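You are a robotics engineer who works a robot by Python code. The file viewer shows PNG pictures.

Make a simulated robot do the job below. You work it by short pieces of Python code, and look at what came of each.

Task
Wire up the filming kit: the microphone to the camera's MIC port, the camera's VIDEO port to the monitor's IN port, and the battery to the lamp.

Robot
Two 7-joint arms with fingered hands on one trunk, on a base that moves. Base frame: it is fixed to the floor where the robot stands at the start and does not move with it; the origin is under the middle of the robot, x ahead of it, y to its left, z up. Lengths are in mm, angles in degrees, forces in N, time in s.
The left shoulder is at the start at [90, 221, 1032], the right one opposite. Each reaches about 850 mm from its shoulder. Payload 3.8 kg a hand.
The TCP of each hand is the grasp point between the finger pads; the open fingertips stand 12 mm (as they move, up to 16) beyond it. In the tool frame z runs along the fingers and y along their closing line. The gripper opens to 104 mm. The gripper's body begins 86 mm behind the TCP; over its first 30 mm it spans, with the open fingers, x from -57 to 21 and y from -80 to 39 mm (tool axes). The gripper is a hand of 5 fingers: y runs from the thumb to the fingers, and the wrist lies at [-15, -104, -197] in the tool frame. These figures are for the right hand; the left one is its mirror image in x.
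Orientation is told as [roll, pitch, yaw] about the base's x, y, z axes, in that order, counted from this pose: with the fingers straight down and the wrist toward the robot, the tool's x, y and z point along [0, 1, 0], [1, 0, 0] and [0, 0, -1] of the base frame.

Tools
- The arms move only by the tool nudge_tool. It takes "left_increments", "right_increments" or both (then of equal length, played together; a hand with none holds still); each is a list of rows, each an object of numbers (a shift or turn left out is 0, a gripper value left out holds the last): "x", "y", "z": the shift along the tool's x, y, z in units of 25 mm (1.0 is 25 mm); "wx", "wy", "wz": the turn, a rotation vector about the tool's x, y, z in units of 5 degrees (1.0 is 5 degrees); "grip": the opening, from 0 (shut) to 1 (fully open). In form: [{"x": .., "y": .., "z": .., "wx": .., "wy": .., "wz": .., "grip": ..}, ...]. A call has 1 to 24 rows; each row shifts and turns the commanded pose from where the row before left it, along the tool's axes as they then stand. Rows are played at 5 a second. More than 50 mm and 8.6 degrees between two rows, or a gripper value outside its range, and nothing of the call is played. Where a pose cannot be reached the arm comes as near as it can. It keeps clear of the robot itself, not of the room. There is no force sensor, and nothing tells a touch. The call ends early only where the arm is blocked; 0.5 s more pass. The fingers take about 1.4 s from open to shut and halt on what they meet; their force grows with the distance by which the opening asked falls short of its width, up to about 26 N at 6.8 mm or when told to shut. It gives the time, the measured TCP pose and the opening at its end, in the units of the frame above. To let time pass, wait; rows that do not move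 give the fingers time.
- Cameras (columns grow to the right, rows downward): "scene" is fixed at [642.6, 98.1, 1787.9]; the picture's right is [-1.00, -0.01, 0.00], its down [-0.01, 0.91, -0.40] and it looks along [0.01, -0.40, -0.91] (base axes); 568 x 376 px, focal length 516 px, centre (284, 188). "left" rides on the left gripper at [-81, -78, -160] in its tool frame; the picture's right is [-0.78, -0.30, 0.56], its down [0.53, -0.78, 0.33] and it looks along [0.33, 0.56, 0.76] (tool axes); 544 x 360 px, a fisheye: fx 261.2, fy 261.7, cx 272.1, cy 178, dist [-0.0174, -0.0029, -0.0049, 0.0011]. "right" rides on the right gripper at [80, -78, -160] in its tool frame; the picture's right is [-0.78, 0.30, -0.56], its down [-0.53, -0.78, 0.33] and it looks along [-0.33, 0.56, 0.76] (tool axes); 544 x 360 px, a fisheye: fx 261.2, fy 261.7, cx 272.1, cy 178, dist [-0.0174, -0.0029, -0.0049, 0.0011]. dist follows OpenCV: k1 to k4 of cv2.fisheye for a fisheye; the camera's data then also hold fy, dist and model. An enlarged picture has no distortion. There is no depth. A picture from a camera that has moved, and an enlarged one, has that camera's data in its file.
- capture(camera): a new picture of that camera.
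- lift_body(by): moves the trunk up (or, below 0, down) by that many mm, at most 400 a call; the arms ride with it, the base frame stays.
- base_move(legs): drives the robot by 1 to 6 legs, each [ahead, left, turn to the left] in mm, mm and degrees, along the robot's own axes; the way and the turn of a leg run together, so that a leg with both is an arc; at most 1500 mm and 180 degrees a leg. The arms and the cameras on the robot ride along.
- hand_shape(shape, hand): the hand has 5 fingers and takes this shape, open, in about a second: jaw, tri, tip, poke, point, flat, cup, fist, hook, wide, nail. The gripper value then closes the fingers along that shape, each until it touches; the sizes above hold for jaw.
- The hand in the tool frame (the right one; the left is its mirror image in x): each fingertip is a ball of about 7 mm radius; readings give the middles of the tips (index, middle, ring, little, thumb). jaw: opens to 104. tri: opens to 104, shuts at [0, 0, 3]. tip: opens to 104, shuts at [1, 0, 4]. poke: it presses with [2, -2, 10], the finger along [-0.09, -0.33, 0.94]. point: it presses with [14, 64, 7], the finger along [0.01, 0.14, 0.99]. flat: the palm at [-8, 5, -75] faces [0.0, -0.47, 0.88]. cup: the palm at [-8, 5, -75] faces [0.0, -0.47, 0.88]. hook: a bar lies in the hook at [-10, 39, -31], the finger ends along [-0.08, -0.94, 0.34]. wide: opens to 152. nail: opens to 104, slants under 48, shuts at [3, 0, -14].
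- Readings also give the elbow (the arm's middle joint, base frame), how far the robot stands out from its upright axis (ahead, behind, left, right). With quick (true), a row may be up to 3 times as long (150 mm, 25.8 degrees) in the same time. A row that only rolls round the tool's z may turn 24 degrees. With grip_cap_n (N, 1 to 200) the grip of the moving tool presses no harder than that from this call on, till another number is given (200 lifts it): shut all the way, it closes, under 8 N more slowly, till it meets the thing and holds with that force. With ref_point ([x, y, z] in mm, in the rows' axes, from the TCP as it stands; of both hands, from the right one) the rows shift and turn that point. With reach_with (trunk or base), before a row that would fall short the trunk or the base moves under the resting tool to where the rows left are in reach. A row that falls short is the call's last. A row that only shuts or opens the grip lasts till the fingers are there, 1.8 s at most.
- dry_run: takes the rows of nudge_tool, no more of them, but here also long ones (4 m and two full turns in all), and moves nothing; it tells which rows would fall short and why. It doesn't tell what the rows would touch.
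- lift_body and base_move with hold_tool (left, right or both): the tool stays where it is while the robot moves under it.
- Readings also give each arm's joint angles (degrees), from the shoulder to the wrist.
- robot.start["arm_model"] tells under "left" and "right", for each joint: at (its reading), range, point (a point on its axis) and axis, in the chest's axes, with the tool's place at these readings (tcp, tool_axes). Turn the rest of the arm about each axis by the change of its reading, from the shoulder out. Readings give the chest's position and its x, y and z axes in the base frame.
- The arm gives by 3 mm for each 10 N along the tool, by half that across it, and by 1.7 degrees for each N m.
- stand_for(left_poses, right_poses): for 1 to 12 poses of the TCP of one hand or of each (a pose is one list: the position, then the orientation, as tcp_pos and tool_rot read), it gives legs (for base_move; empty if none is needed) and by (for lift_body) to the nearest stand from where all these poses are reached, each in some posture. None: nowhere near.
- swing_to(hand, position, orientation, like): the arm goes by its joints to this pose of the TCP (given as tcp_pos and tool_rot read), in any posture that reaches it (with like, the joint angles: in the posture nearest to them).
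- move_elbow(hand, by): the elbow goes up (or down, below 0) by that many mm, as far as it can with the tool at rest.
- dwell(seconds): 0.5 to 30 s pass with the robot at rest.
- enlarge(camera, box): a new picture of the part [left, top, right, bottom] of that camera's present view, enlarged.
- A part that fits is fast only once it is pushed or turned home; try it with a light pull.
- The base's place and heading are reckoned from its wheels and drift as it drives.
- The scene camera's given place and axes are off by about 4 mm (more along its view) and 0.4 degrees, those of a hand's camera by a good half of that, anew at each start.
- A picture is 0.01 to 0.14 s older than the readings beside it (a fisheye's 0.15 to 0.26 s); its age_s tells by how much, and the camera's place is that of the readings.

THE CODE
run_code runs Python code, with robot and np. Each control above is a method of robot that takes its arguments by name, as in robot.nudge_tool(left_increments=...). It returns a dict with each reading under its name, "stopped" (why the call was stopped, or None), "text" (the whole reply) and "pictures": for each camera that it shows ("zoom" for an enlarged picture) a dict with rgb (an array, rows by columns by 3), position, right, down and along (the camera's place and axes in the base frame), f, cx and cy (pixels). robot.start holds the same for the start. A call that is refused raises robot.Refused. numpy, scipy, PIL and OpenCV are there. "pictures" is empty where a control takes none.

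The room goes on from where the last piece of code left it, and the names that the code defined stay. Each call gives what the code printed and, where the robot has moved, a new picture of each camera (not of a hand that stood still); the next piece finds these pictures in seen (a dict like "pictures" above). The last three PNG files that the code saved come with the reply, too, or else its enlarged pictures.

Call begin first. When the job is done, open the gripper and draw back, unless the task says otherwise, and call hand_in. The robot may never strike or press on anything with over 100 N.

Request:
begin()

```text
The code runs in /workdir/runs/start0.
clock: 0.0
left_tcp_pos: [582.4, 17.6, 1078.2]
left_tool_rot: [0.0, 0.0, 0.0]
left_finger_gap: 103.8
left_shape: jaw
left_fingertips: [[-5.7, 58.1, 3.0], [11.6, 59.0, 4.4], [27.1, 60.3, -0.2], [43.7, 57.2, -18.8], [0.3, -58.9, 2.5]]
left_joint angles: [106.4, 10.8, -46.6, 86.0, 46.5, -115.2, 50.5]
left_elbow: [379.5, 257.3, 1050.8]
right_tcp_pos: [411.3, -342.3, 1099.3]
right_tool_rot: [0.1, 0.0, -0.1]
right_finger_gap: 103.3
right_shape: jaw
right_fingertips: [[5.5, 58.1, 2.7], [-11.1, 58.9, 4.2], [-28.0, 59.0, -0.6], [-43.1, 57.0, -19.5], [0.3, -58.3, 1.6]]
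right_joint angles: [51.2, 110.0, 7.2, 118.8, 109.8, -84.6, 29.6]
right_elbow: [56.1, -492.3, 1135.8]
trunk travel left (down, up): [-125.0, 331.0]
robot x, y, heading: [0.3, 2.1, 0.0]
stands out: [658.0, 316.0, 329.0, 571.0]
chest position: [52.5, -0.3, 1044.2]
chest axes: [[0.9593, 0.0, -0.2825], [0.0, 1.0, 0.0001], [0.2825, -0.0001, 0.9593]]
at 0 s; pictures: scene, right, left
```

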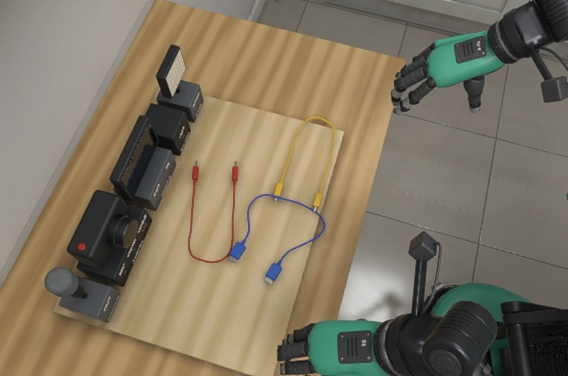

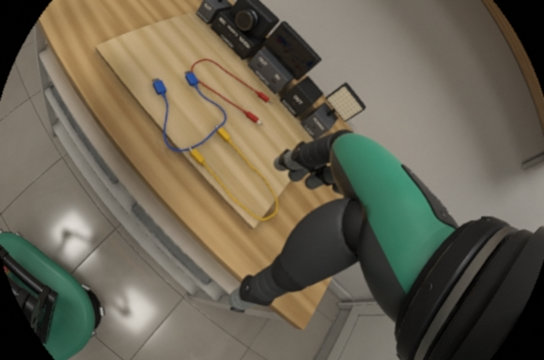

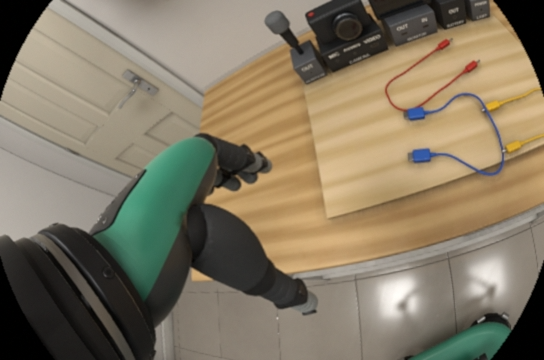

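```python
import numpy as np, cv2
from PIL import Image
print(robot.start.keys())
print(robot.start['arm_model'])
for k,v in robot.start['pictures'].items():
    print(k,{a:b for a,b in v.items() if a!='rgb'})
r=robot.enlarge(camera='scene',box=[30,180,200,340]); a=r['pictures']['zoom']; print({k:v for k,v in a.items() if k!='rgb'}, a['rgb'].shape)
Image.fromarray(a['rgb']).save('a.png')
r=robot.enlarge(camera='scene',box=[90,30,250,220]); Image.fromarray(r['pictures']['zoom']['rgb']).save('b.png')
r=robot.enlarge(camera='scene',box=[170,100,360,300]); Image.fromarray(r['pictures']['zoom']['rgb']).save('c.png')
```

```text
dict_keys(['stopped', 'text', 'clock', 'left_tcp_pos', 'left_tool_rot', 'left_finger_gap', 'left_shape', 'left_fingertips', 'left_joint angles', 'left_elbow', 'right_tcp_pos', 'right_tool_rot', 'right_finger_gap', 'right_shape', 'right_fingertips', 'right_joint angles', 'right_elbow', 'trunk travel left (down, up)', 'robot x, y, heading', 'stands out', 'chest position', 'chest axes', 'pictures', 'arm_model'])
{'left': {'at': [106.38, 10.83, -46.55, 86.01, 46.54, -115.17, 50.49], 'range': [[-66.0, 170.0], [-23.0, 147.0], [-147.0, 147.0], [2.0, 144.0], [-164.0, 164.0], [-115.0, 115.0], [-172.0, 172.0]], 'point': [[39.6, 152.2, 0.2], [39.6, 221.2, 0.2], [122.2, 237.7, 24.5], [312.9, 255.0, 101.8], [341.1, 188.7, 183.7], [341.6, 33.0, 343.3], [385.8, 33.0, 310.6]], 'axis': [[0.0, -1.0, 0.0001], [-0.2824, 0.0001, 0.9593], [-0.9422, -0.1879, -0.2773], [0.3289, -0.6755, -0.6599], [-0.0024, 0.6982, -0.7159], [-0.4593, -0.6367, -0.6195], [-0.803, -0.0007, 0.596]], 'slides': [False, False, False, False, False, False, False], 'tcp': [497.6, 18.1, 183.6], 'tool_axes': [[-0.0009, 1.0, 0.0], [0.9592, 0.0008, 0.2826], [0.2826, 0.0002, -0.9592]]}, 'right': {'at': [51.22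, 109.96, 7.21, 118.79, 109.8, -84.61, 29.58], 'range': [[-66.0, 170.0], [-23.0, 147.0], [-147.0, 147.0], [2.0, 144.0], [-164.0, 164.0], [-115.0, 115.0], [-172.0, 172.0]], 'point': [[39.6, -152.0, 0.2], [39.6, -221.0, 0.2], [16.3, -303.3, 18.9], [-22.5, -494.2, 87.7], [40.3, -466.5, 172.5], [172.3, -357.1, 315.1], [216.5, -357.2, 282.4]], 'axis': [[0.0, -1.0, 0.0001], [-0.6261, -0.0001, -0.7797], [-0.2662, -0.9399, 0.2138], [-0.8057, 0.3388, 0.4859], [0.592, 0.4903, 0.6397], [0.2932, -0.8703, 0.3958], [0.8031, -0.0005, -0.5959]], 'slides': [False, False, False, False, False, False, False], 'tcp': [328.3, -342.2, 155.5], 'tool_axes': [[0.0012, 1.0, 0.0007], [0.9592, -0.0013, 0.2827], [0.2827, 0.0004, -0.9592]]}}
scene {'position': array([ 642.6,   98.1, 1787.9]), 'right': array([-0.9999, -0.013 ,  0.    ]), 'down': array([-0.0119,  0.9146, -0.4041]), 'along': array([ 0.0052, -0.4041, -0.9147]), 'f': 516.5, 'cx': 284.0, 'cy': 188.0, 'age_s': 0.017}
right {'position': array([ 332.8, -262. , 1258.9]), 'right': array([ 0.2957, -0.7756,  0.5577]), 'down': array([-0.7762, -0.5354, -0.3331]), 'along': array([ 0.557 , -0.3344, -0.7603]), 'f': 261.2, 'cx': 272.1, 'cy': 178.0, 'fy': 261.7, 'dist': array([-0.0174, -0.0029, -0.0049,  0.0011]), 'model': 'fisheye', 'age_s': 0.222}
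left {'position': array([ 503.2,  -63.7, 1237.5]), 'right': array([-0.295 , -0.7764, -0.5569]), 'down': array([-0.7777,  0.5338, -0.3322]), 'along': array([ 0.5552,  0.335 , -0.7612]), 'f': 261.2, 'cx': 272.1, 'cy': 178.0, 'fy': 261.7, 'dist': array([-0.0174, -0.0029, -0.0049,  0.0011]), 'model': 'fisheye', 'age_s': 0.163}
{'position': array([ 642.6,   98.1, 1787.9]), 'right': array([-0.9999, -0.013 ,  0.    ]), 'down': array([-0.0119,  0.9146, -0.4041]), 'along': array([ 0.0052, -0.4041, -0.9147]), 'f': 1213.8, 'cx': 667.4, 'cy': 18.8, 'age_s': 0.017} (376, 568, 3)
at 0 s; pictures: a.png, b.png, c.png
```

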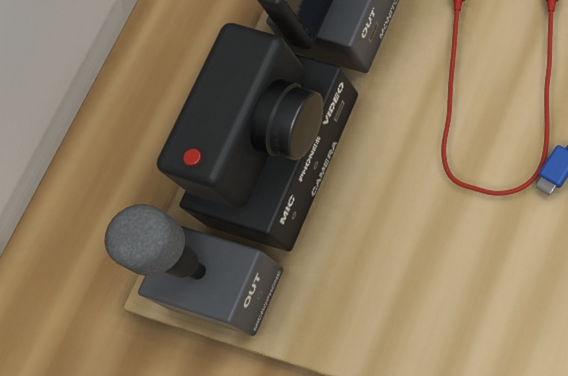

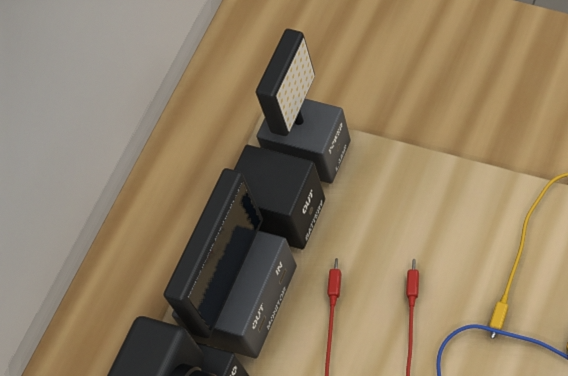

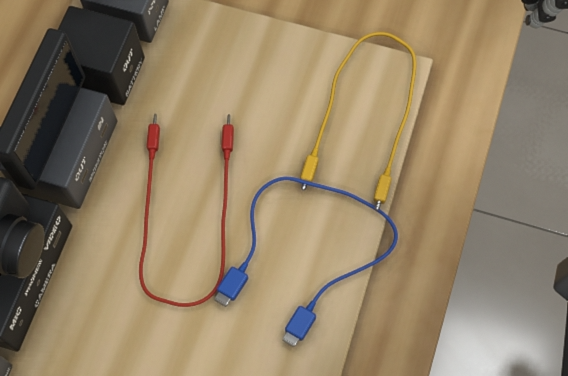

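```python
import pickle
def zoom(cam,box,name):
    r=robot.enlarge(camera=cam,box=[int(b) for b in box]); a=r['pictures']['zoom']
    Image.fromarray(a['rgb']).save(name); return a
zl1=zoom('left',[280,0,400,90],'a.png')
zl2=zoom('left',[370,0,500,80],'b.png')
zr1=zoom('right',[190,0,350,145],'c.png')
print({k:v for k,v in zl1.items() if k!='rgb'}, zl1['rgb'].shape)
```

```text
{'position': array([ 503.2,  -63.7, 1237.5]), 'right': array([-0.295 , -0.7764, -0.5569]), 'down': array([-0.7777,  0.5338, -0.3322]), 'along': array([ 0.5552,  0.335 , -0.7612]), 'f': 856.5, 'cx': -27.3, 'cy': 818.5, 'age_s': 0.163} (544, 544, 3)
at 0 s; pictures: a.png, b.png, c.png
```

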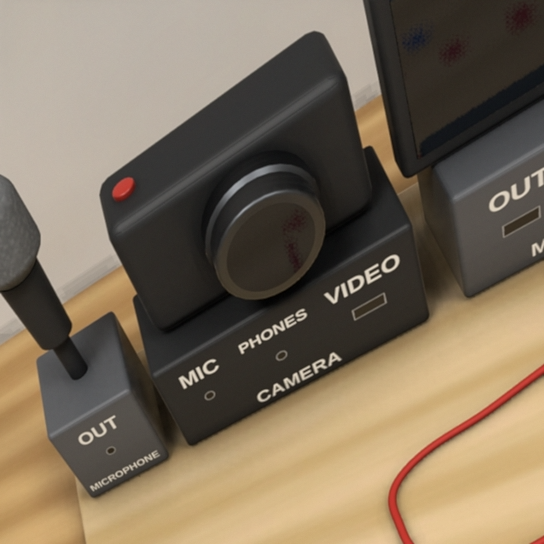

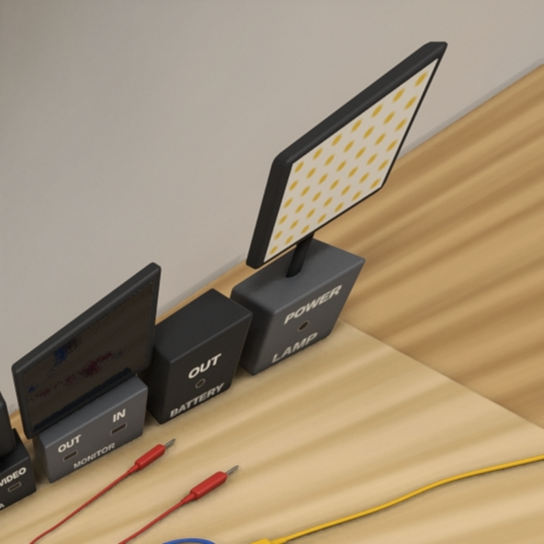

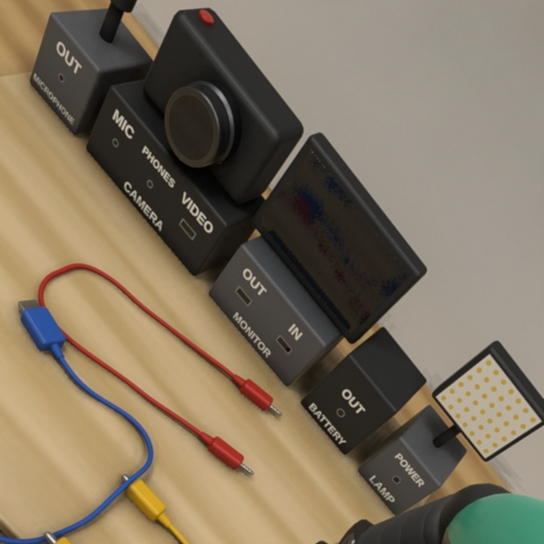

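```python
from scipy.spatial.transform import Rotation as Rot
np.set_printoptions(precision=2,suppress=True,linewidth=160)
def camR(c): 
    M=np.array([c['right'],c['down'],c['along']],float).T
    u,s,vt=np.linalg.svd(M); return u@vt
def ray(c,uv):
    x=(uv[0]-c['cx'])/c['f']; y=(uv[1]-c['cy'])/c.get('fy',c['f'])
    if c.get('model')=='fisheye':
        td=np.hypot(x,y); k=c['dist']; t=td
        for i in range(20):
            t=td/(1+k[0]*t**2+k[1]*t**4+k[2]*t**6+k[3]*t**8)
        d=np.array([np.sin(t)*x/max(td,1e-9),np.sin(t)*y/max(td,1e-9),np.cos(t)])
    else: d=np.array([x,y,1.]); d/=np.linalg.norm(d)
    return np.array(c['position'],float),camR(c)@d
def proj(c,P):
    P=np.asarray(P,float); p=(P-c['position'])@camR(c)
    if c.get('model')=='fisheye':
        r=np.hypot(p[...,0],p[...,1]); t=np.arctan2(r,p[...,2]); k=c['dist']
        td=t*(1+k[0]*t**2+k[1]*t**4+k[2]*t**6+k[3]*t**8)
        x=td*p[...,0]/np.maximum(r,1e-9); y=td*p[...,1]/np.maximum(r,1e-9)
    else: x=p[...,0]/p[...,2]; y=p[...,1]/p[...,2]
    return np.stack([x*c['f']+c['cx'],y*c.get('fy',c['f'])+c['cy']],-1)
def tri(*obs):
    A=np.zeros((3,3));b=np.zeros(3); rs=[ray(c,uv) for c,uv in obs]
    for o,d in rs:
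        M=np.eye(3)-np.outer(d,d);A+=M;b+=M@o
    P=np.linalg.solve(A,b)
    return P,np.array([np.linalg.norm(np.cross(P-o,d)) for o,d in rs])
def onz(c,uv,z):
    o,d=ray(c,uv); return o+d*(z-o[2])/d[2]
zs1=zoom('scene',[30,180,200,340],'x.png');zs2=zoom('scene',[90,30,250,220],'x.png');zs3=zoom('scene',[170,100,360,300],'x.png')
import os; os.remove('x.png')
print('micout',tri((zl1,(110,451)),(zr1,(61.5,77.5)),(zs1,(259,294))))
print('MIC',tri((zl1,(209.5,395.5)),(zr1,(115,143)),(zs1,(294,215))))
print('PH',tri((zl1,(281,355)),(zr1,(150,184)),(zs1,(316,165))))
print('VIDEO',tri((zl1,(369,307)),(zr1,(187,229)),(zs1,(339,112))))
print('mOUT',tri((zl2,(70,456)),(zr1,(243,296))))
print('mIN',tri((zl2,(119,428)),(zr1,(284,344))))
print('bat',tri((zl2,(200,383)),(zr1,(341,412)),(zs2,(311,210))))
print('lamp',tri((zl2,(303,326)),(zr1,(396,480))))
print('red tip1',tri((zl2,(175,440)),(zr1,(281,414)),(zs3,(155,114))))
print('red tip2',tri((zl2,(238,467)),(zr1,(253,473)),(zs3,(228.5,114))))
S=robot.start['pictures']
print('board corner',tri((S['left'],(327,218)),(S['right'],(96,47))))
print('board corner',tri((S['scene'],(344,131)),(S['right'],(254,228))))
print('table corner',tri((S['scene'],(405,59)),(S['right'],(303,329))))
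```

```text
micout (array([953.55, -76.21, 861.71]), array([3.56, 1.29, 2.79]))
MIC (array([ 935.72, -137.85,  861.31]), array([2.89, 1.04, 2.54]))
PH (array([ 923.88, -178.35,  861.92]), array([2.87, 1.11, 2.38]))
VIDEO (array([ 911.21, -223.28,  861.26]), array([2.64, 1.28, 2.21]))
mOUT (array([ 890.9 , -291.48,  861.04]), array([1.8, 1.8]))
mIN (array([ 874.3 , -343.23,  863.28]), array([1.57, 1.57]))
bat (array([ 855.03, -420.75,  862.07]), array([3.11, 1.62, 3.32]))
lamp (array([ 833.1 , -496.89,  860.14]), array([1.42, 1.42]))
red tip1 (array([ 828.34, -377.28,  837.91]), array([3.48, 2.04, 3.16]))
red tip2 (array([ 747.89, -377.53,  838.43]), array([3.63, 2.  , 3.63]))
board corner (array([666.7 ,  45.41, 828.58]), array([1.75, 1.75]))
board corner (array([ 522.37, -452.4 ,  836.82]), array([2.81, 2.81]))
table corner (array([ 373.79, -656.8 ,  814.64]), array([4.21, 4.21]))
at 0 s; pictures: 008_zoom.png, 009_zoom.png, 010_zoom.png
```

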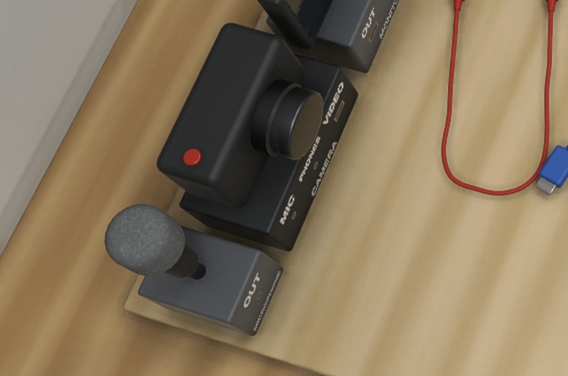

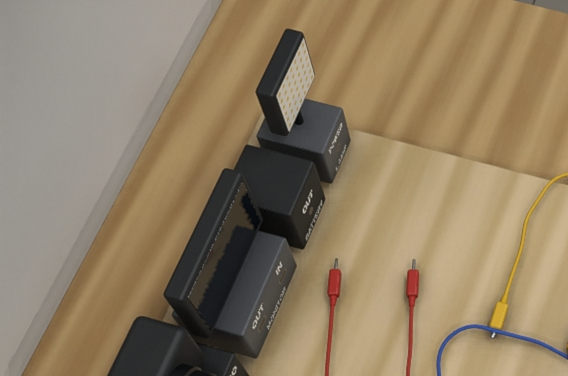

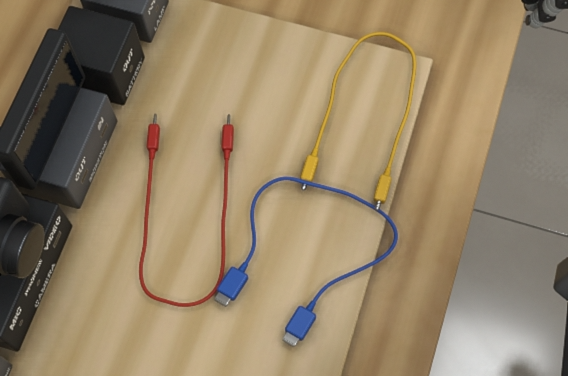

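```python
R0=np.array([[0,1,0],[1,0,0],[0,0,-1.]]).T
def rpy2R(r): return Rot.from_euler('xyz',r,degrees=True).as_matrix()@R0
def R2rpy(R): return Rot.from_matrix(R@R0.T).as_euler('xyz',degrees=True)
ST=dict(robot.start)
def upd(r):
    for k,v in r.items():
        if k not in('pictures',): ST[k]=v
    if r.get('stopped'): print('STOPPED:',r['stopped'])
    return r
def pose(h): return np.array(ST[h+'_tcp_pos'],float),rpy2R(ST[h+'_tool_rot'])
def show(h=None):
    for hh in ([h] if h else ['left','right']):
        print(hh,ST[hh+'_tcp_pos'],ST[hh+'_tool_rot'],'gap',ST[hh+'_finger_gap'],'q',ST[hh+'_joint angles'],'elb',ST[hh+'_elbow'])
def grip(h,g,n=1,cap=None):
    kw={h+'_increments':[{'grip':float(g)}]*n}
    if cap: kw['grip_cap_n']=cap
    return upd(robot.nudge_tool(**kw))
for sh in ['tri','tip','nail']:
    upd(robot.hand_shape(shape=sh,hand='left'))
    print(sh)
    for g in [1,0.45,0.3,0.2,0.1,0]:
        r=grip('left',g)
        print(g,ST['left_finger_gap'],ST['left_fingertips'])
        if g==0.1:
            c=robot.capture(camera='right')['pictures']['right']
            c=robot.capture(camera='left')['pictures']['left']
            uv=proj(c,pose('left')[0])
            zoom('left',[uv[0]-70,uv[1]-70,uv[0]+70,uv[1]+70],sh+'.png')
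print(r['text'])
```

```text
tri
1 102.0 [[-7.9, 57.8, 2.9], [8.8, 59.0, 3.9], [25.1, -6.9, -54.9], [36.7, -8.1, -60.9], [0.0, -60.1, 2.0]]
0.45 46.1 [[-7.9, 29.9, 2.9], [7.5, 30.5, 3.7], [25.1, -6.9, -54.9], [36.3, -7.2, -62.4], [0.4, -30.5, 3.5]]
0.3 29.3 [[-8.0, 21.1, 3.0], [9.1, 22.2, 2.9], [25.2, -6.9, -56.5], [36.3, -7.2, -62.4], [1.1, -19.8, 2.6]]
0.2 19.8 [[-7.8, 13.5, 2.9], [9.5, 13.0, 1.7], [24.3, -7.4, -58.1], [36.1, -7.7, -64.0], [-1.5, -8.5, 0.2]]
0.1 8.9 [[-8.5, 9.9, 3.5], [9.2, 9.4, 3.0], [25.1, -6.6, -56.3], [36.1, -7.9, -62.3], [-0.2, -8.2, 1.4]]
0 0.2 [[-8.6, -0.2, 3.4], [11.2, 2.6, 1.0], [25.3, -6.9, -58.2], [35.6, -7.9, -64.4], [0.6, -2.9, 2.4]]
tip
1 100.0 [[-0.7, 53.7, 4.3], [8.7, -4.1, -46.5], [25.3, -6.9, -55.7], [36.1, -8.1, -61.4], [-0.3, -59.1, 1.5]]
0.45 45.7 [[-0.2, 29.5, 4.0], [8.7, -4.1, -46.5], [25.1, -7.3, -55.2], [36.7, -8.0, -61.1], [0.6, -30.9, 2.9]]
0.3 26.3 [[0.1, 18.6, 3.3], [8.7, -4.1, -46.5], [24.2, -6.7, -56.3], [36.2, -7.5, -62.6], [-0.1, -21.3, 2.8]]
0.2 16.7 [[-0.9, 14.7, 3.2], [8.7, -4.1, -46.5], [24.9, -6.8, -55.3], [36.2, -7.5, -62.6], [-0.3, -16.2, 2.5]]
0.1 12.0 [[-0.8, 11.0, 3.3], [9.4, -3.2, -46.9], [24.9, -7.3, -56.6], [37.5, -7.7, -62.1], [0.6, -12.2, 2.5]]
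0 0.0 [[-2.0, 4.8, 3.9], [8.8, -3.4, -49.2], [24.9, -6.7, -57.9], [35.7, -8.3, -64.2], [0.4, -3.0, 2.2]]
nail
1 90.1 [[-0.5, 58.6, 2.0], [9.1, -3.6, -46.0], [24.3, -7.8, -56.0], [36.0, -8.7, -62.2], [0.9, -58.8, 0.6]]
0.45 47.0 [[-1.3, 29.6, -14.7], [8.7, -4.5, -47.3], [25.8, -6.7, -56.1], [36.7, -7.9, -62.4], [-0.6, -30.9, -13.7]]
0.3 31.7 [[-1.8, 22.9, -14.6], [8.7, -4.5, -47.3], [25.3, -6.8, -55.3], [36.0, -7.6, -62.1], [-1.7, -23.2, -14.9]]
0.2 19.6 [[-2.2, 15.1, -15.2], [8.9, -4.5, -47.6], [25.1, -7.3, -56.8], [36.0, -7.6, -62.1], [-1.9, -15.7, -15.8]]
0.1 9.7 [[-4.1, 11.8, -14.0], [9.4, -3.2, -47.7], [25.1, -7.3, -56.8], [36.7, -7.5, -62.5], [-3.2, -12.2, -15.9]]
0 0.3 [[-4.3, 3.9, -12.6], [8.5, -3.4, -49.7], [24.6, -6.9, -56.7], [36.3, -7.4, -63.3], [-4.1, -7.3, -14.9]]
clock: 22.1
left_tcp_pos: [582.4, 17.6, 1078.2]
left_tool_rot: [0.0, 0.0, 0.1]
left_finger_gap: 0.3
left_shape: nail
left_fingertips: [[-4.3, 3.9, -12.6], [8.5, -3.4, -49.7], [24.6, -6.9, -56.7], [36.3, -7.4, -63.3], [-4.1, -7.3, -14.9]]
left_joint angles: [106.4, 10.8, -46.6, 86.0, 46.5, -115.2, 50.5]
left_elbow: [380.8, 255.6, 1050.0]
right_tcp_pos: [411.3, -342.3, 1099.3]
right_tool_rot: [0.1, 0.0, -0.1]
right_finger_gap: 103.3
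right_shape: jaw
right_fingertips: [[5.5, 58.1, 2.7], [-11.1, 58.9, 4.2], [-28.0, 59.0, -0.6], [-43.1, 57.0, -19.5], [0.3, -58.3, 1.6]]
right_joint angles: [51.2, 110.0, 7.2, 118.8, 109.8, -84.6, 29.6]
right_elbow: [56.1, -492.3, 1135.8]
left joints allow a turn about the tool's z of: [110.0, -80.0]
trunk travel left (down, up): [-125.0, 331.0]
robot x, y, heading: [0.3, 2.1, 0.0]
stands out: [631.0, 316.0, 329.0, 571.0]
chest position: [52.4, -0.3, 1044.2]
chest axes: [[0.9593, 0.0, -0.2825], [0.0, 1.0, 0.0001], [0.2825, -0.0001, 0.9593]]
at 22 s; pictures: scene, left, tri.png, tip.png, nail.png
```

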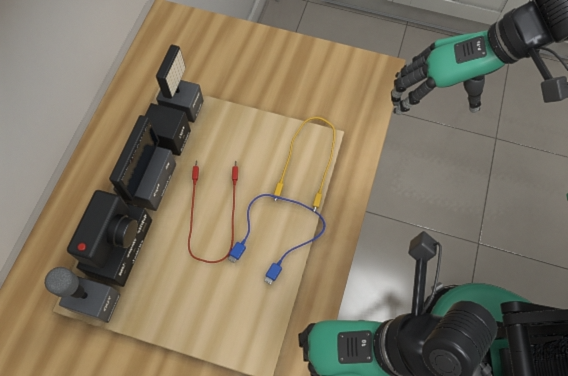

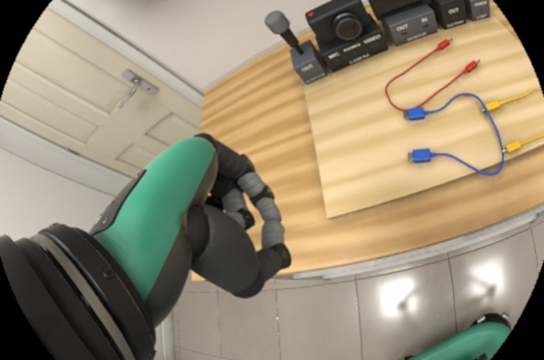

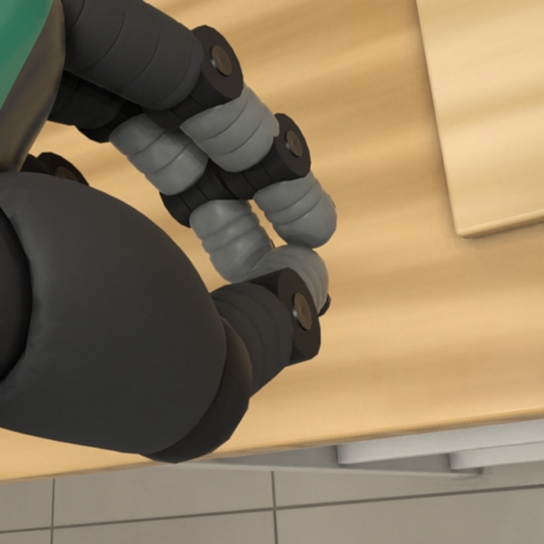

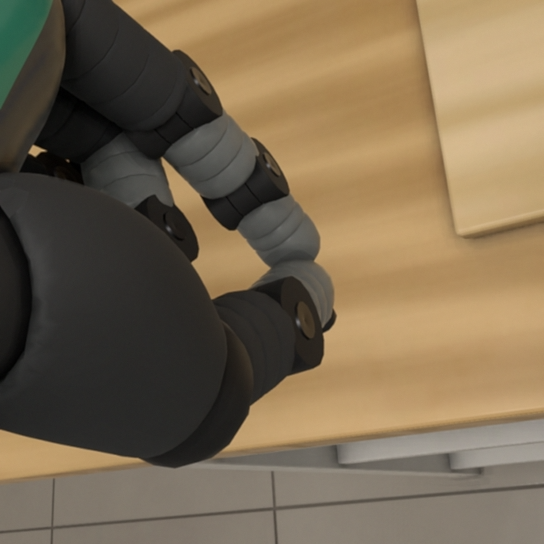

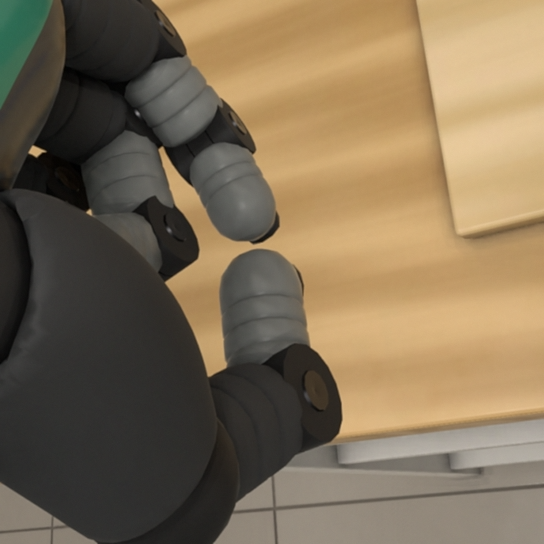

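```python
from scipy.optimize import least_squares
AM=robot.start['arm_model']
def fk_chest(h,q,upto=7):
    m=AM[h]; R=np.eye(3); p=np.zeros(3); pts=[]
    for i in range(upto):
        a=np.array(m['axis'][i]);a/=np.linalg.norm(a);c=np.array(m['point'][i])
        pts.append(R@c+p)
        Ri=Rot.from_rotvec(a*np.radians(q[i]-m['at'][i])).as_matrix()
        p=R@(c-Ri@c)+p; R=R@Ri
    return R@np.array(m['tcp'])+p,R@np.array(m['tool_axes']).T,np.array(pts)
def chest(): return np.array(ST['chest position']),np.array(ST['chest axes']).T
def fk(h,q,ch=None):
    cp,cR=ch or chest(); p,R,pts=fk_chest(h,q); return cR@p+cp,cR@R,pts@cR.T+cp
for h in ['left','right']:
    p,R,pts=fk(h,ST[h+'_joint angles']); print(p,R2rpy(R)); print(pts)
print(onz(S['scene'],(418,305),250),onz(S['scene'],(405,59),815),onz(S['scene'],(343,320),815))
ang=np.radians(-16); nn=np.array([np.cos(ang),np.sin(ang),0]); tt=np.array([-np.sin(ang),np.cos(ang),0])
def handR(h,d_deg,th):
    # plug pointing to heading d_deg, hand pitched th toward the plug tip
    d=np.array([np.cos(np.radians(d_deg)),np.sin(np.radians(d_deg)),0]); up=np.array([0,0,1.]); t=np.radians(th)
    z=d*np.sin(t)-up*np.cos(t); f=d*np.cos(t)+up*np.sin(t)
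    x=f if h=='right' else -f
    return np.array([x,np.cross(z,x),z]).T
def P6(p,R): return [float(v) for v in list(p)+list(R2rpy(R))]
for th in [0,20,35]:
    L=[P6([828,-352,840],handR('left',-90,th)),P6([748,-352,840],handR('left',-90,th)),P6(np.array([953,-76,862])-15*nn,handR('left',-16,th)),P6(np.array([935,-138,862])-15*nn,handR('left',-16,th))]
    r=robot.stand_for(left_poses=L); print(th,r['text'])
```

```text
[ 581.58   17.67 1079.67] [ 0.09 -0.02  0.07]
[[  90.44  151.9  1033.22]
 [  90.44  220.9  1033.23]
 [ 176.56  237.35 1033.24]
 [ 381.34  254.52 1053.57]
 [ 431.5   188.13 1124.11]
 [ 476.99   32.27 1276.93]
 [ 510.16   32.34 1233.08]]
[ 411.26 -342.55 1100.48] [ 0.01  0.01 -0.11]
[[  90.44 -152.3  1033.19]
 [  90.44 -221.3  1033.18]
 [  73.35 -303.58 1057.75]
 [  55.52 -494.44 1134.8 ]
 [ 139.77 -466.73 1198.35]
 [ 306.77 -357.34 1297.7 ]
 [ 339.92 -357.47 1253.83]]
[ 249.99 -207.99  250.  ] [ 372.34 -661.76  815.  ] [535.53 -66.12 815.  ]
0 legs: [[225.0, -150.0, 0.0], [0.0, 0.0, -30.0]]
by: -100.0
20 legs: [[225.0, -150.0, 0.0], [0.0, 0.0, -15.0]]
by: -100.0
35 legs: [[225.0, -150.0, 0.0]]
by: -100.0
at 22 s; pictures: scene
```

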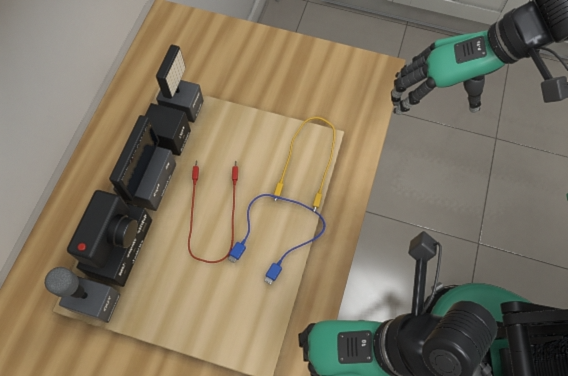

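```python
a=zoom('right',[0,180,180,360],'a.png'); b=zoom('left',[340,200,544,360],'b.png'); c=zoom('scene',[330,200,568,376],'c.png')
```

```text
at 22 s; pictures: a.png, b.png, c.png
```

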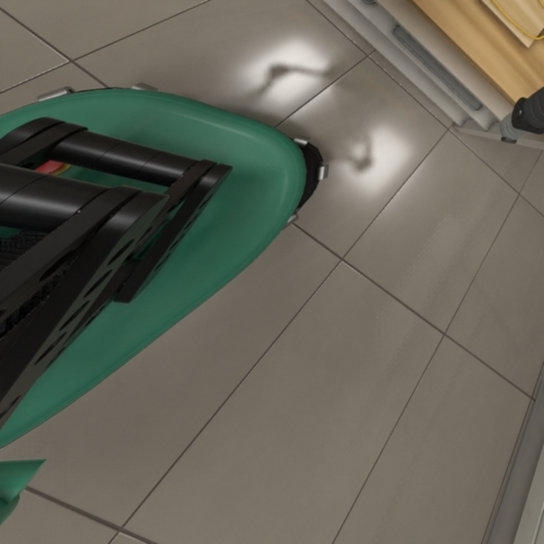

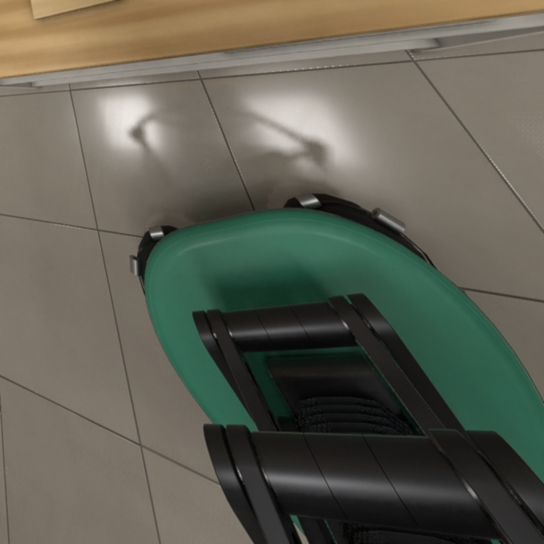

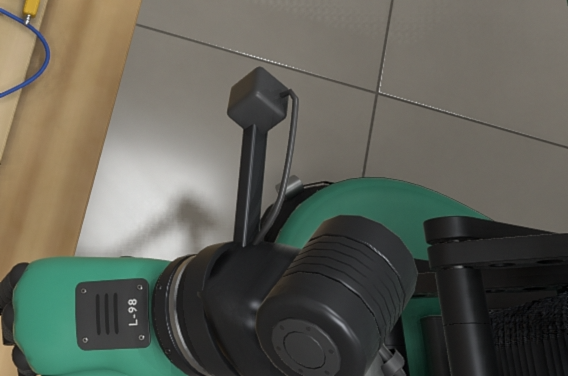

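```python
for z in [100,200,250]:
    print(z,[onz(a,uv,z)[:2] for uv in [(110,88),(200,103),(270,122),(305,150),(322,172)]],[onz(b,uv,z)[:2] for uv in [(156,230),(230,216),(308,200),(388,218)]])
print('cab',[ (onz(a,uv,0)@nn) for uv in [(310,0),(370,57),(447,128)]],[onz(b,uv,0)@nn for uv in [(0,97),(200,78),(410,62)]])
print('handle',[(z,onz(a,(400,35),z)@nn,onz(b,(400,44),z)@nn) for z in [300,500,600,700]])
print(tri((a,(305,143)),(b,(308,201))),tri((a,(146,88)),(b,(156,231))))
```

```text
100 [array([191.08, 246.19]), array([217.03,  86.68]), array([225.01, -76.13]), array([ 187.26, -200.1 ]), array([ 149.33, -276.59])] [array([199.4 , 186.41]), array([196.22, -10.51]), array([ 195.53, -185.93]), array([ 142.17, -290.89])]
200 [array([203.31, 202.34]), array([227.02,  56.6 ]), array([234.31, -92.17]), array([ 199.82, -205.44]), array([ 165.16, -275.33])] [array([226.11, 164.42]), array([223.21, -15.18]), array([ 222.58, -175.19]), array([ 173.91, -270.92])]
250 [array([209.42, 180.41]), array([232.01,  41.55]), array([ 238.96, -100.19]), array([ 206.1 , -208.11]), array([ 173.08, -274.7 ])] [array([239.46, 153.43]), array([236.7 , -17.52]), array([ 236.1 , -169.81]), array([ 189.78, -260.93])]
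cab [np.float64(550.4731051312752), np.float64(540.6992791064087), np.float64(532.6165694311827)] [np.float64(538.7504507626913), np.float64(538.4011833145065), np.float64(528.8068341644355)]
handle [(300, np.float64(608.5703101112665), np.float64(556.9647970488687)), (500, np.float64(563.4257839919755), np.float64(545.0821704702737)), (600, np.float64(540.8535209323302), np.float64(539.1408571809762)), (700, np.float64(518.2812578726847), np.float64(533.1995438916788))]
(array([ 201.41, -185.98,  115.12]), array([4.59, 4.59])) (array([217.96, 170.64, 170.04]), array([2.28, 2.28]))
at 22 s; pictures: none, as the robot has not moved
```

```python
upd(robot.hand_shape(shape='tip',hand='left')); upd(robot.hand_shape(shape='tip',hand='right'))
r=upd(robot.base_move(legs=[[0,0,-16],[170,-170,0]])); print(r['text'])
```

```text
clock: 27.9
left_tcp_pos: [679.4, -355.8, 1080.2]
left_tool_rot: [-0.1, -0.1, -16.3]
left_finger_gap: 95.3
left_shape: tip
left_fingertips: [[-0.4, 56.5, 3.1], [9.4, -4.0, -46.7], [24.4, -6.9, -54.3], [37.6, -7.7, -61.8], [0.3, -60.7, 0.4]]
left_joint angles: [106.4, 10.9, -46.5, 86.0, 46.6, -115.2, 50.5]
left_elbow: [553.6, -72.8, 1053.5]
right_tcp_pos: [414.4, -652.7, 1100.7]
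right_tool_rot: [-0.1, -0.2, -16.4]
right_finger_gap: 97.7
right_shape: tip
right_fingertips: [[-0.3, 59.1, 2.8], [-9.2, -4.1, -46.8], [-25.0, -6.3, -55.1], [-35.4, -8.4, -60.7], [0.5, -59.9, 1.9]]
right_joint angles: [51.2, 110.0, 7.3, 118.8, 109.8, -84.6, 29.6]
right_elbow: [31.4, -697.4, 1132.2]
trunk travel left (down, up): [-125.0, 331.0]
robot x, y, heading: [118.4, -210.7, -16.3]
stands out: [646.0, 372.0, 330.0, 569.0]
chest position: [166.2, -224.5, 1043.4]
chest axes: [[0.921, -0.2701, -0.2808], [0.2811, 0.9597, -0.0011], [0.2698, -0.0779, 0.9598]]
at 28 s; pictures: scene, right, left
```

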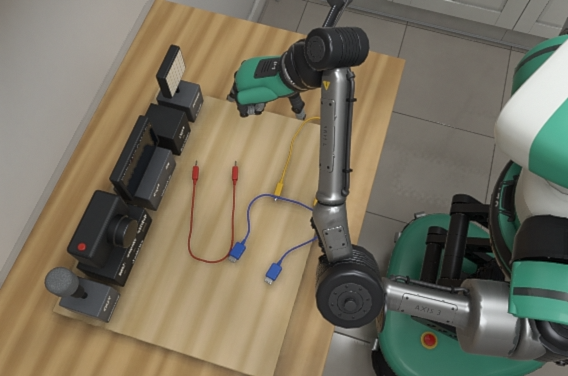

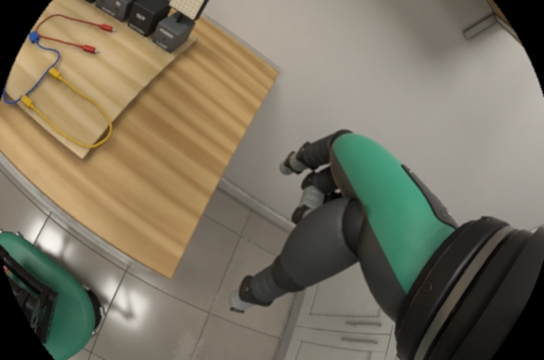

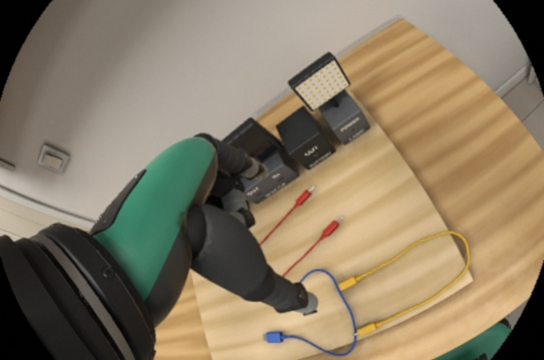

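```python
r=upd(robot.base_move(legs=[[55,0,0]])); print(r['text'])
def ik(h,p,R,seeds=None,n=25,ch=None,margin=3):
    lo=np.array(AM[h]['range'])[:,0]+margin; hi=np.array(AM[h]['range'])[:,1]-margin
    out=[]; rs=np.random.RandomState(0)
    sd=seeds if seeds is not None else [rs.uniform(lo,hi) for i in range(n)]
    for q0 in sd:
        q0=np.clip(q0,lo+.01,hi-.01)
        def f(q):
            pp,RR,_=fk(h,q,ch); return np.r_[pp-p,200*Rot.from_matrix(RR@R.T).as_rotvec(),0.002*(q-q0)]
        s=least_squares(f,q0,bounds=(lo,hi),max_nfev=40)
        if np.linalg.norm(s.fun[:6])<1: out.append((s.x,fk(h,s.x,ch)[2][3]))
    return out
def B(n,t,z): return nn*n+tt*t+np.array([0,0,z])
def NT(P): P=np.asarray(P); return np.stack([P@nn,P@tt,P[...,2]],-1)
for name,p,d in [('pick1',[828,-352,840],-90),('pick2',[748,-352,840],-90),('micout',B(922,189,862),-16),('mic',B(922,125,862),-16)]:
    sol=ik('left',np.array(p,float),handR('left',d,25),n=10)
    print(name)
    for q,e in sorted(sol,key=lambda s:-s[1][2]): print('  ',q.round(),NT(e).round())
```

```text
clock: 31.5
left_tcp_pos: [730.3, -371.1, 1079.3]
left_tool_rot: [-0.1, -0.1, -16.4]
left_finger_gap: 95.3
left_shape: tip
left_fingertips: [[-0.4, 56.5, 3.1], [9.4, -4.0, -46.7], [24.4, -6.9, -54.3], [37.6, -7.7, -61.8], [0.3, -60.7, 0.4]]
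left_joint angles: [106.4, 10.8, -46.5, 86.0, 46.6, -115.2, 50.4]
left_elbow: [606.9, -88.7, 1054.6]
right_tcp_pos: [466.6, -670.1, 1100.0]
right_tool_rot: [0.1, -0.1, -16.5]
right_finger_gap: 97.7
right_shape: tip
right_fingertips: [[-0.3, 59.1, 2.8], [-9.2, -4.1, -46.8], [-25.0, -6.3, -55.1], [-35.4, -8.4, -60.7], [0.5, -59.9, 1.9]]
right_joint angles: [51.2, 110.0, 7.2, 118.8, 109.8, -84.6, 29.6]
right_elbow: [84.2, -712.8, 1133.7]
trunk travel left (down, up): [-125.0, 331.0]
robot x, y, heading: [170.1, -224.7, -16.3]
stands out: [645.0, 373.0, 329.0, 571.0]
chest position: [217.2, -239.6, 1044.1]
chest axes: [[0.921, -0.2706, -0.2803], [0.2819, 0.9594, 0.0001], [0.2689, -0.0791, 0.9599]]
pick1
   [ 135.   29. -131.   95.   69.  -36.  107.] [ 557.  172. 1145.]
   [ 109.   39.  -97.   95. -123.   55.  -86.] [ 561.  210. 1042.]
   [  91.   38.  -74.   95. -132.   66.  -95.] [557. 206. 976.]
   [ 80.  34. -60.  95.  42. -72.  78.] [552. 192. 933.]
   [  80.   34.  -59.   95. -139.   72. -102.] [551. 191. 931.]
   [  67.   24.  -41.   95. -150.   80. -113.] [540. 151. 875.]
   [ 56.   7. -21.  95.  14. -86.  50.] [522.  75. 827.]
   [ 51. -20.   1.  95. -11. -87.  25.] [495. -50. 825.]
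pick2
   [ 140.   32. -131.  113. -121.   44.  -57.] [ 541.  186. 1161.]
   [ 96.  43. -82. 113.  46. -70.  99.] [545. 228. 994.]
   [  82.   41.  -67.  113. -139.   77.  -88.] [539. 218. 947.]
   [  74.   37.  -58.  113. -143.   81.  -93.] [534. 206. 915.]
   [ 68.  33. -50. 113.  33. -84.  82.] [527. 190. 887.]
   [  57.   23.  -37.  113. -157.   90. -109.] [511. 148. 839.]
   [ 39. -20.  -9. 113. -13. -94.  29.] [445. -55. 792.]
   [ 44.   2. -21. 113.   5. -95.  49.] [476.  47. 789.]
micout
   [ -42.  144.   41.   81. -104.   73.  -38.] [ 538.  205. 1143.]
   [ 98.  46. -77.  81.  39. -97. 127.] [ 536.  241. 1006.]
   [  89.   44.  -63.   81. -149.  100.  -58.] [537. 233. 977.]
   [  86.   43.  -60.   81. -152.  101.  -60.] [537. 230. 969.]
   [ 70. -20.  30.  81. -64. -82.  66.] [555. -37. 890.]
   [  64.   12.   -6.   81.  -24. -102.   87.] [546. 105. 861.]
   [ 64.  -4.  11.  81. -45. -94.  75.] [551.  33. 860.]
mic
   [ -54.  144.   61.   81. -114.   87.  -36.] [ 557.  200. 1103.]
   [  96.   39.  -75.   81. -143.  103.  -49.] [558. 210. 998.]
   [  87.   36.  -61.   81. -154.  107.  -55.] [558. 200. 965.]
   [  84.   34.  -56.   81.   22. -108.  122.] [557. 194. 952.]
   [ 66. -20.  18.  81. -62. -89.  74.] [544. -42. 875.]
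   [  64.    4.   -8.   81.  -32. -105.   89.] [550.  63. 858.]
   [  64.    3.   -7.   81.  -33. -104.   88.] [550.  59. 858.]
at 32 s; pictures: scene, right, left
```

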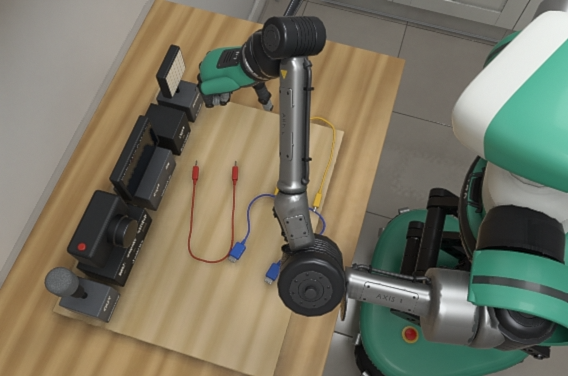

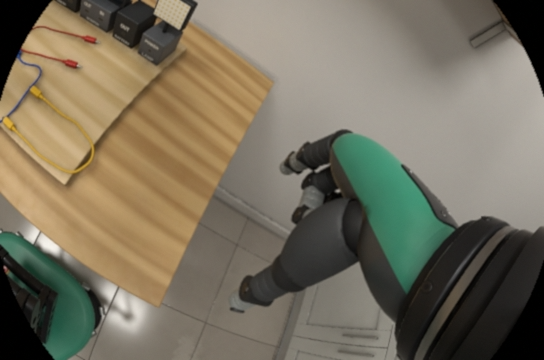

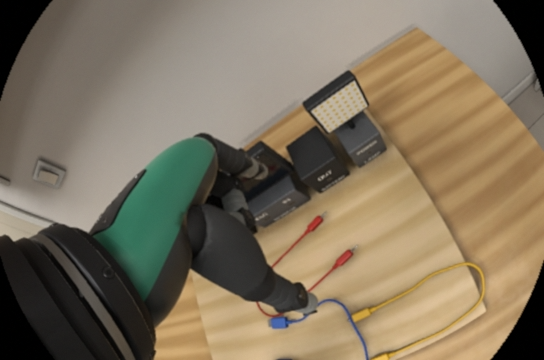

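```python
CMD={}
def sync(h=None):
    for hh in ([h] if h else ['left','right']): CMD[hh]=pose(hh)
sync()
def mkrows(p0,Ra,p1,Rb,step=30,astep=6,n=None):
    rv=Rot.from_matrix(Ra.T@Rb).as_rotvec()
    if n is None: n=max(1,int(np.ceil(max(np.linalg.norm(p1-p0)/step,np.degrees(np.linalg.norm(rv))/astep))))
    rows=[];Rc=Ra
    for i in range(n):
        d=Rc.T@(p1-p0)/n/25; w=np.degrees(rv/n)/5
        rows.append(dict(x=float(d[0]),y=float(d[1]),z=float(d[2]),wx=float(w[0]),wy=float(w[1]),wz=float(w[2])))
        Rc=Rc@Rot.from_rotvec(rv/n).as_matrix()
    return rows
def move(h,p=None,R=None,step=30,astep=6,g=None,quiet=False):
    p0,Ra=CMD[h]; p=p0 if p is None else np.array(p,float); R=Ra if R is None else R
    rows=mkrows(p0,Ra,p,R,step,astep)
    if g is not None: rows[0]['grip']=g
    for i in range(0,len(rows),24):
        r=upd(robot.nudge_tool(**{h+'_increments':rows[i:i+24]}))
        if r.get('stopped') or 'short' in r['text']:
            print(r['text']); sync(h); return False
    CMD[h]=(p,R)
    pm,Rm=pose(h)
    if not quiet: print(h,'err',NT(pm-p),np.degrees(Rot.from_matrix(Rm@R.T).as_rotvec()),'q',np.round(ST[h+'_joint angles']),'elb',NT(ST[h+'_elbow']).round(),'gap',ST[h+'_finger_gap'])
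    return True
def rel(h,dn=0,dt=0,dz=0,**k): return move(h,CMD[h][0]+B(dn,dt,dz),**k)
def dry(h,p,R):
    rows=mkrows(*CMD[h],np.array(p,float),R,n=20); print(robot.dry_run(**{h+'_increments':rows})['text'])
def cap(cam): return robot.capture(camera=cam)['pictures'][cam]
def look(cam,P,half,name=None):
    c=cap(cam); uv=proj(c,P); H,W=c['rgb'].shape[:2]
    u=np.clip(uv[0],half,W-half); v=np.clip(uv[1],half,H-half)
    r=robot.enlarge(camera=cam,box=[int(round(x)) for x in (u-half,v-half,u+half,v+half)]); a=r['pictures']['zoom']
    if name: Image.fromarray(a['rgb']).save(name)
    return a
move('left',[760,-330,1000],handR('left',-90,15),g=0.35)
v1=look('left',[790,-365,838],60,'a.png')
```

```text
left err [2.59 2.2  1.4 ] [0.  0.  0.2] q [  96.   29.  -51.  102.   50. -104.   75.] elb [ 582.  169. 1001.] gap 41.5
at 37 s; pictures: scene, left, a.png
```

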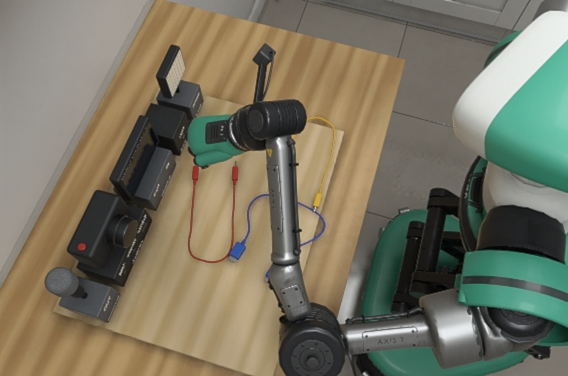

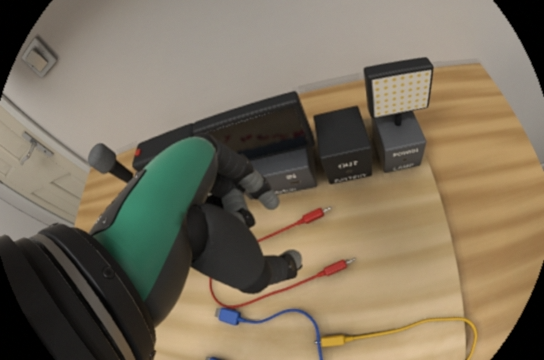

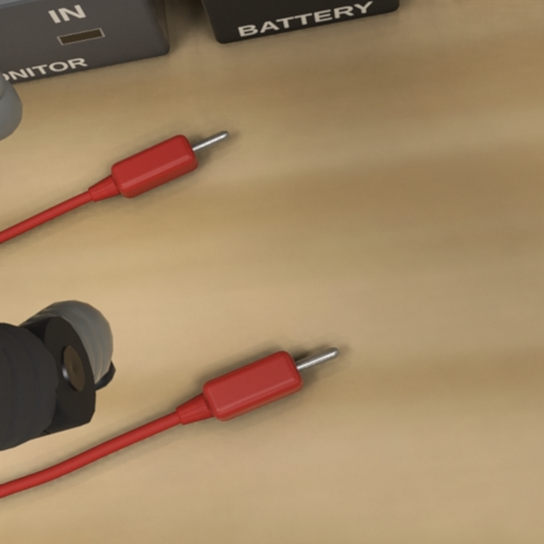

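```python
import time
sync()
VIEWS=[]
def grab(h,targets,half=55):
    ps=pose(h); out=[]
    c=cap(h)
    for P in targets:
        uv=proj(c,P)
        if not(20<uv[0]<524 and 20<uv[1]<340): continue
        u=np.clip(uv[0],half,544-half); v=np.clip(uv[1],half,360-half)
        a=robot.enlarge(camera=h,box=[int(round(x)) for x in (u-half,v-half,u+half,v+half)])['pictures']['zoom']
        out.append(a)
    VIEWS.append(dict(h=h,pose=ps,full=c,z=out)); return out
TG=[B(937,157,862),B(937,60,862),B(937,-60,862),B(937,-208,862),[790,-365,838]]
grab('left',TG)
move('left',B(760,0,960),handR('left',-90,15)); grab('left',TG)
move('left',B(790,170,960),handR('left',-75,20)); grab('left',TG)
move('left',B(800,170,930),handR('left',-30,25)); grab('left',TG)
```

```text
left err [-2.06  0.43  0.1 ] [ 0.1 -0.1  0.1] q [ 81.  54. -41. 125.  59. -99.  74.] elb [499. 274. 973.] gap 35.2
left err [-0.46 -0.4   0.7 ] [ 0.03 -0.1  -0.3 ] q [ 69.  77. -30. 115.  67. -82.  68.] elb [ 395.  331. 1007.] gap 35.2
left err [-1.2  -0.77  0.3 ] [-0.12  0.19 -0.  ] q [  74.   62.  -40.  118.   38. -111.  114.] elb [460. 299. 968.] gap 35.2
at 57 s; pictures: scene, left, 080_zoom.png, 081_zoom.png, 082_zoom.png
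```

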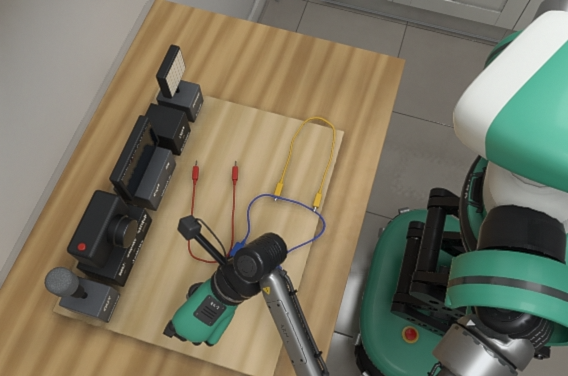

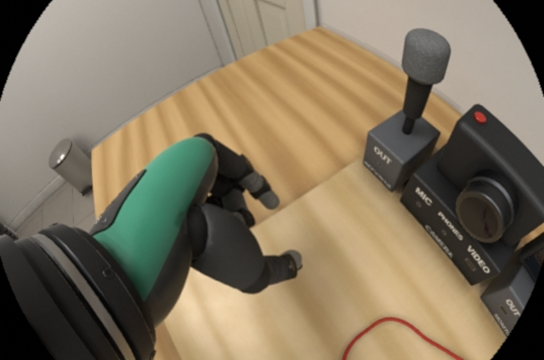

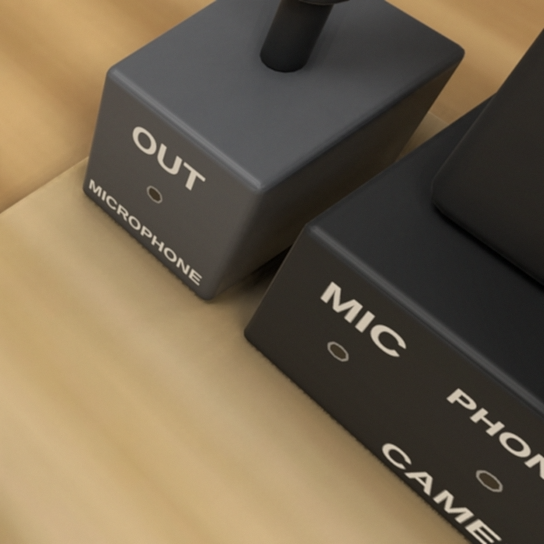

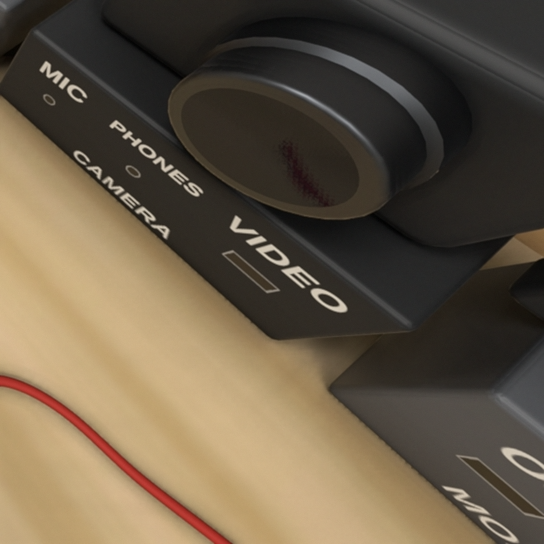

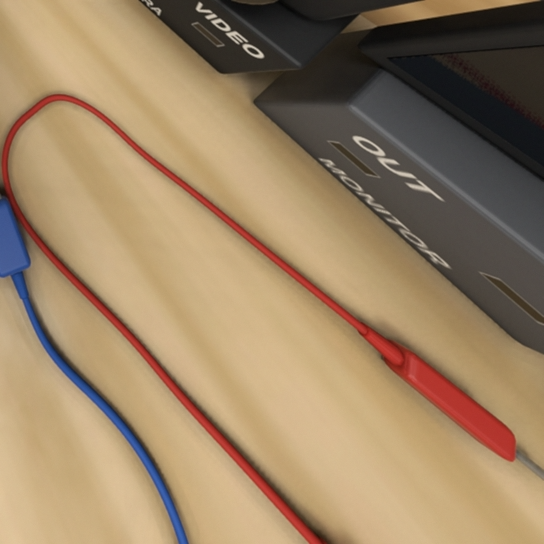

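```python
move('left',B(790,220,990),handR('left',-50,20)); grab('left',TG)
move('right',B(740,-420,1020),rpy2R([0,0,-16])); grab('right',TG)
move('right',B(790,-330,960),handR('right',60,15)); grab('right',TG)
move('right',B(790,-190,960),handR('right',50,20)); grab('right',TG)
```

```text
left err [ 1.91 -2.08 -0.5 ] [ 0.06 -0.08 -0.2 ] q [  76.   72.  -31.  112.   54. -100.   85.] elb [ 425.  324. 1003.] gap 35.7
right err [-0.86  1.31 -2.9 ] [0.  0.  0.2] q [ 11. 130.  24. 118. 107. -56.  45.] elb [ 358. -611. 1225.] gap 97.7
right err [ 0.5  -1.14 -2.2 ] [-0.05 -0.09  0.  ] q [-12. 135.  38. 117.  91. -49.  83.] elb [ 436. -588. 1213.] gap 97.7
right err [ 0.76  0.52 -2.9 ] [0.06 0.08 0.1 ] q [-44. 147.  78. 111.  73. -76. 112.] elb [ 544. -528. 1154.] gap 97.7
at 77 s; pictures: scene, right, left, 103_zoom.png, 104_zoom.png, 105_zoom.png
```

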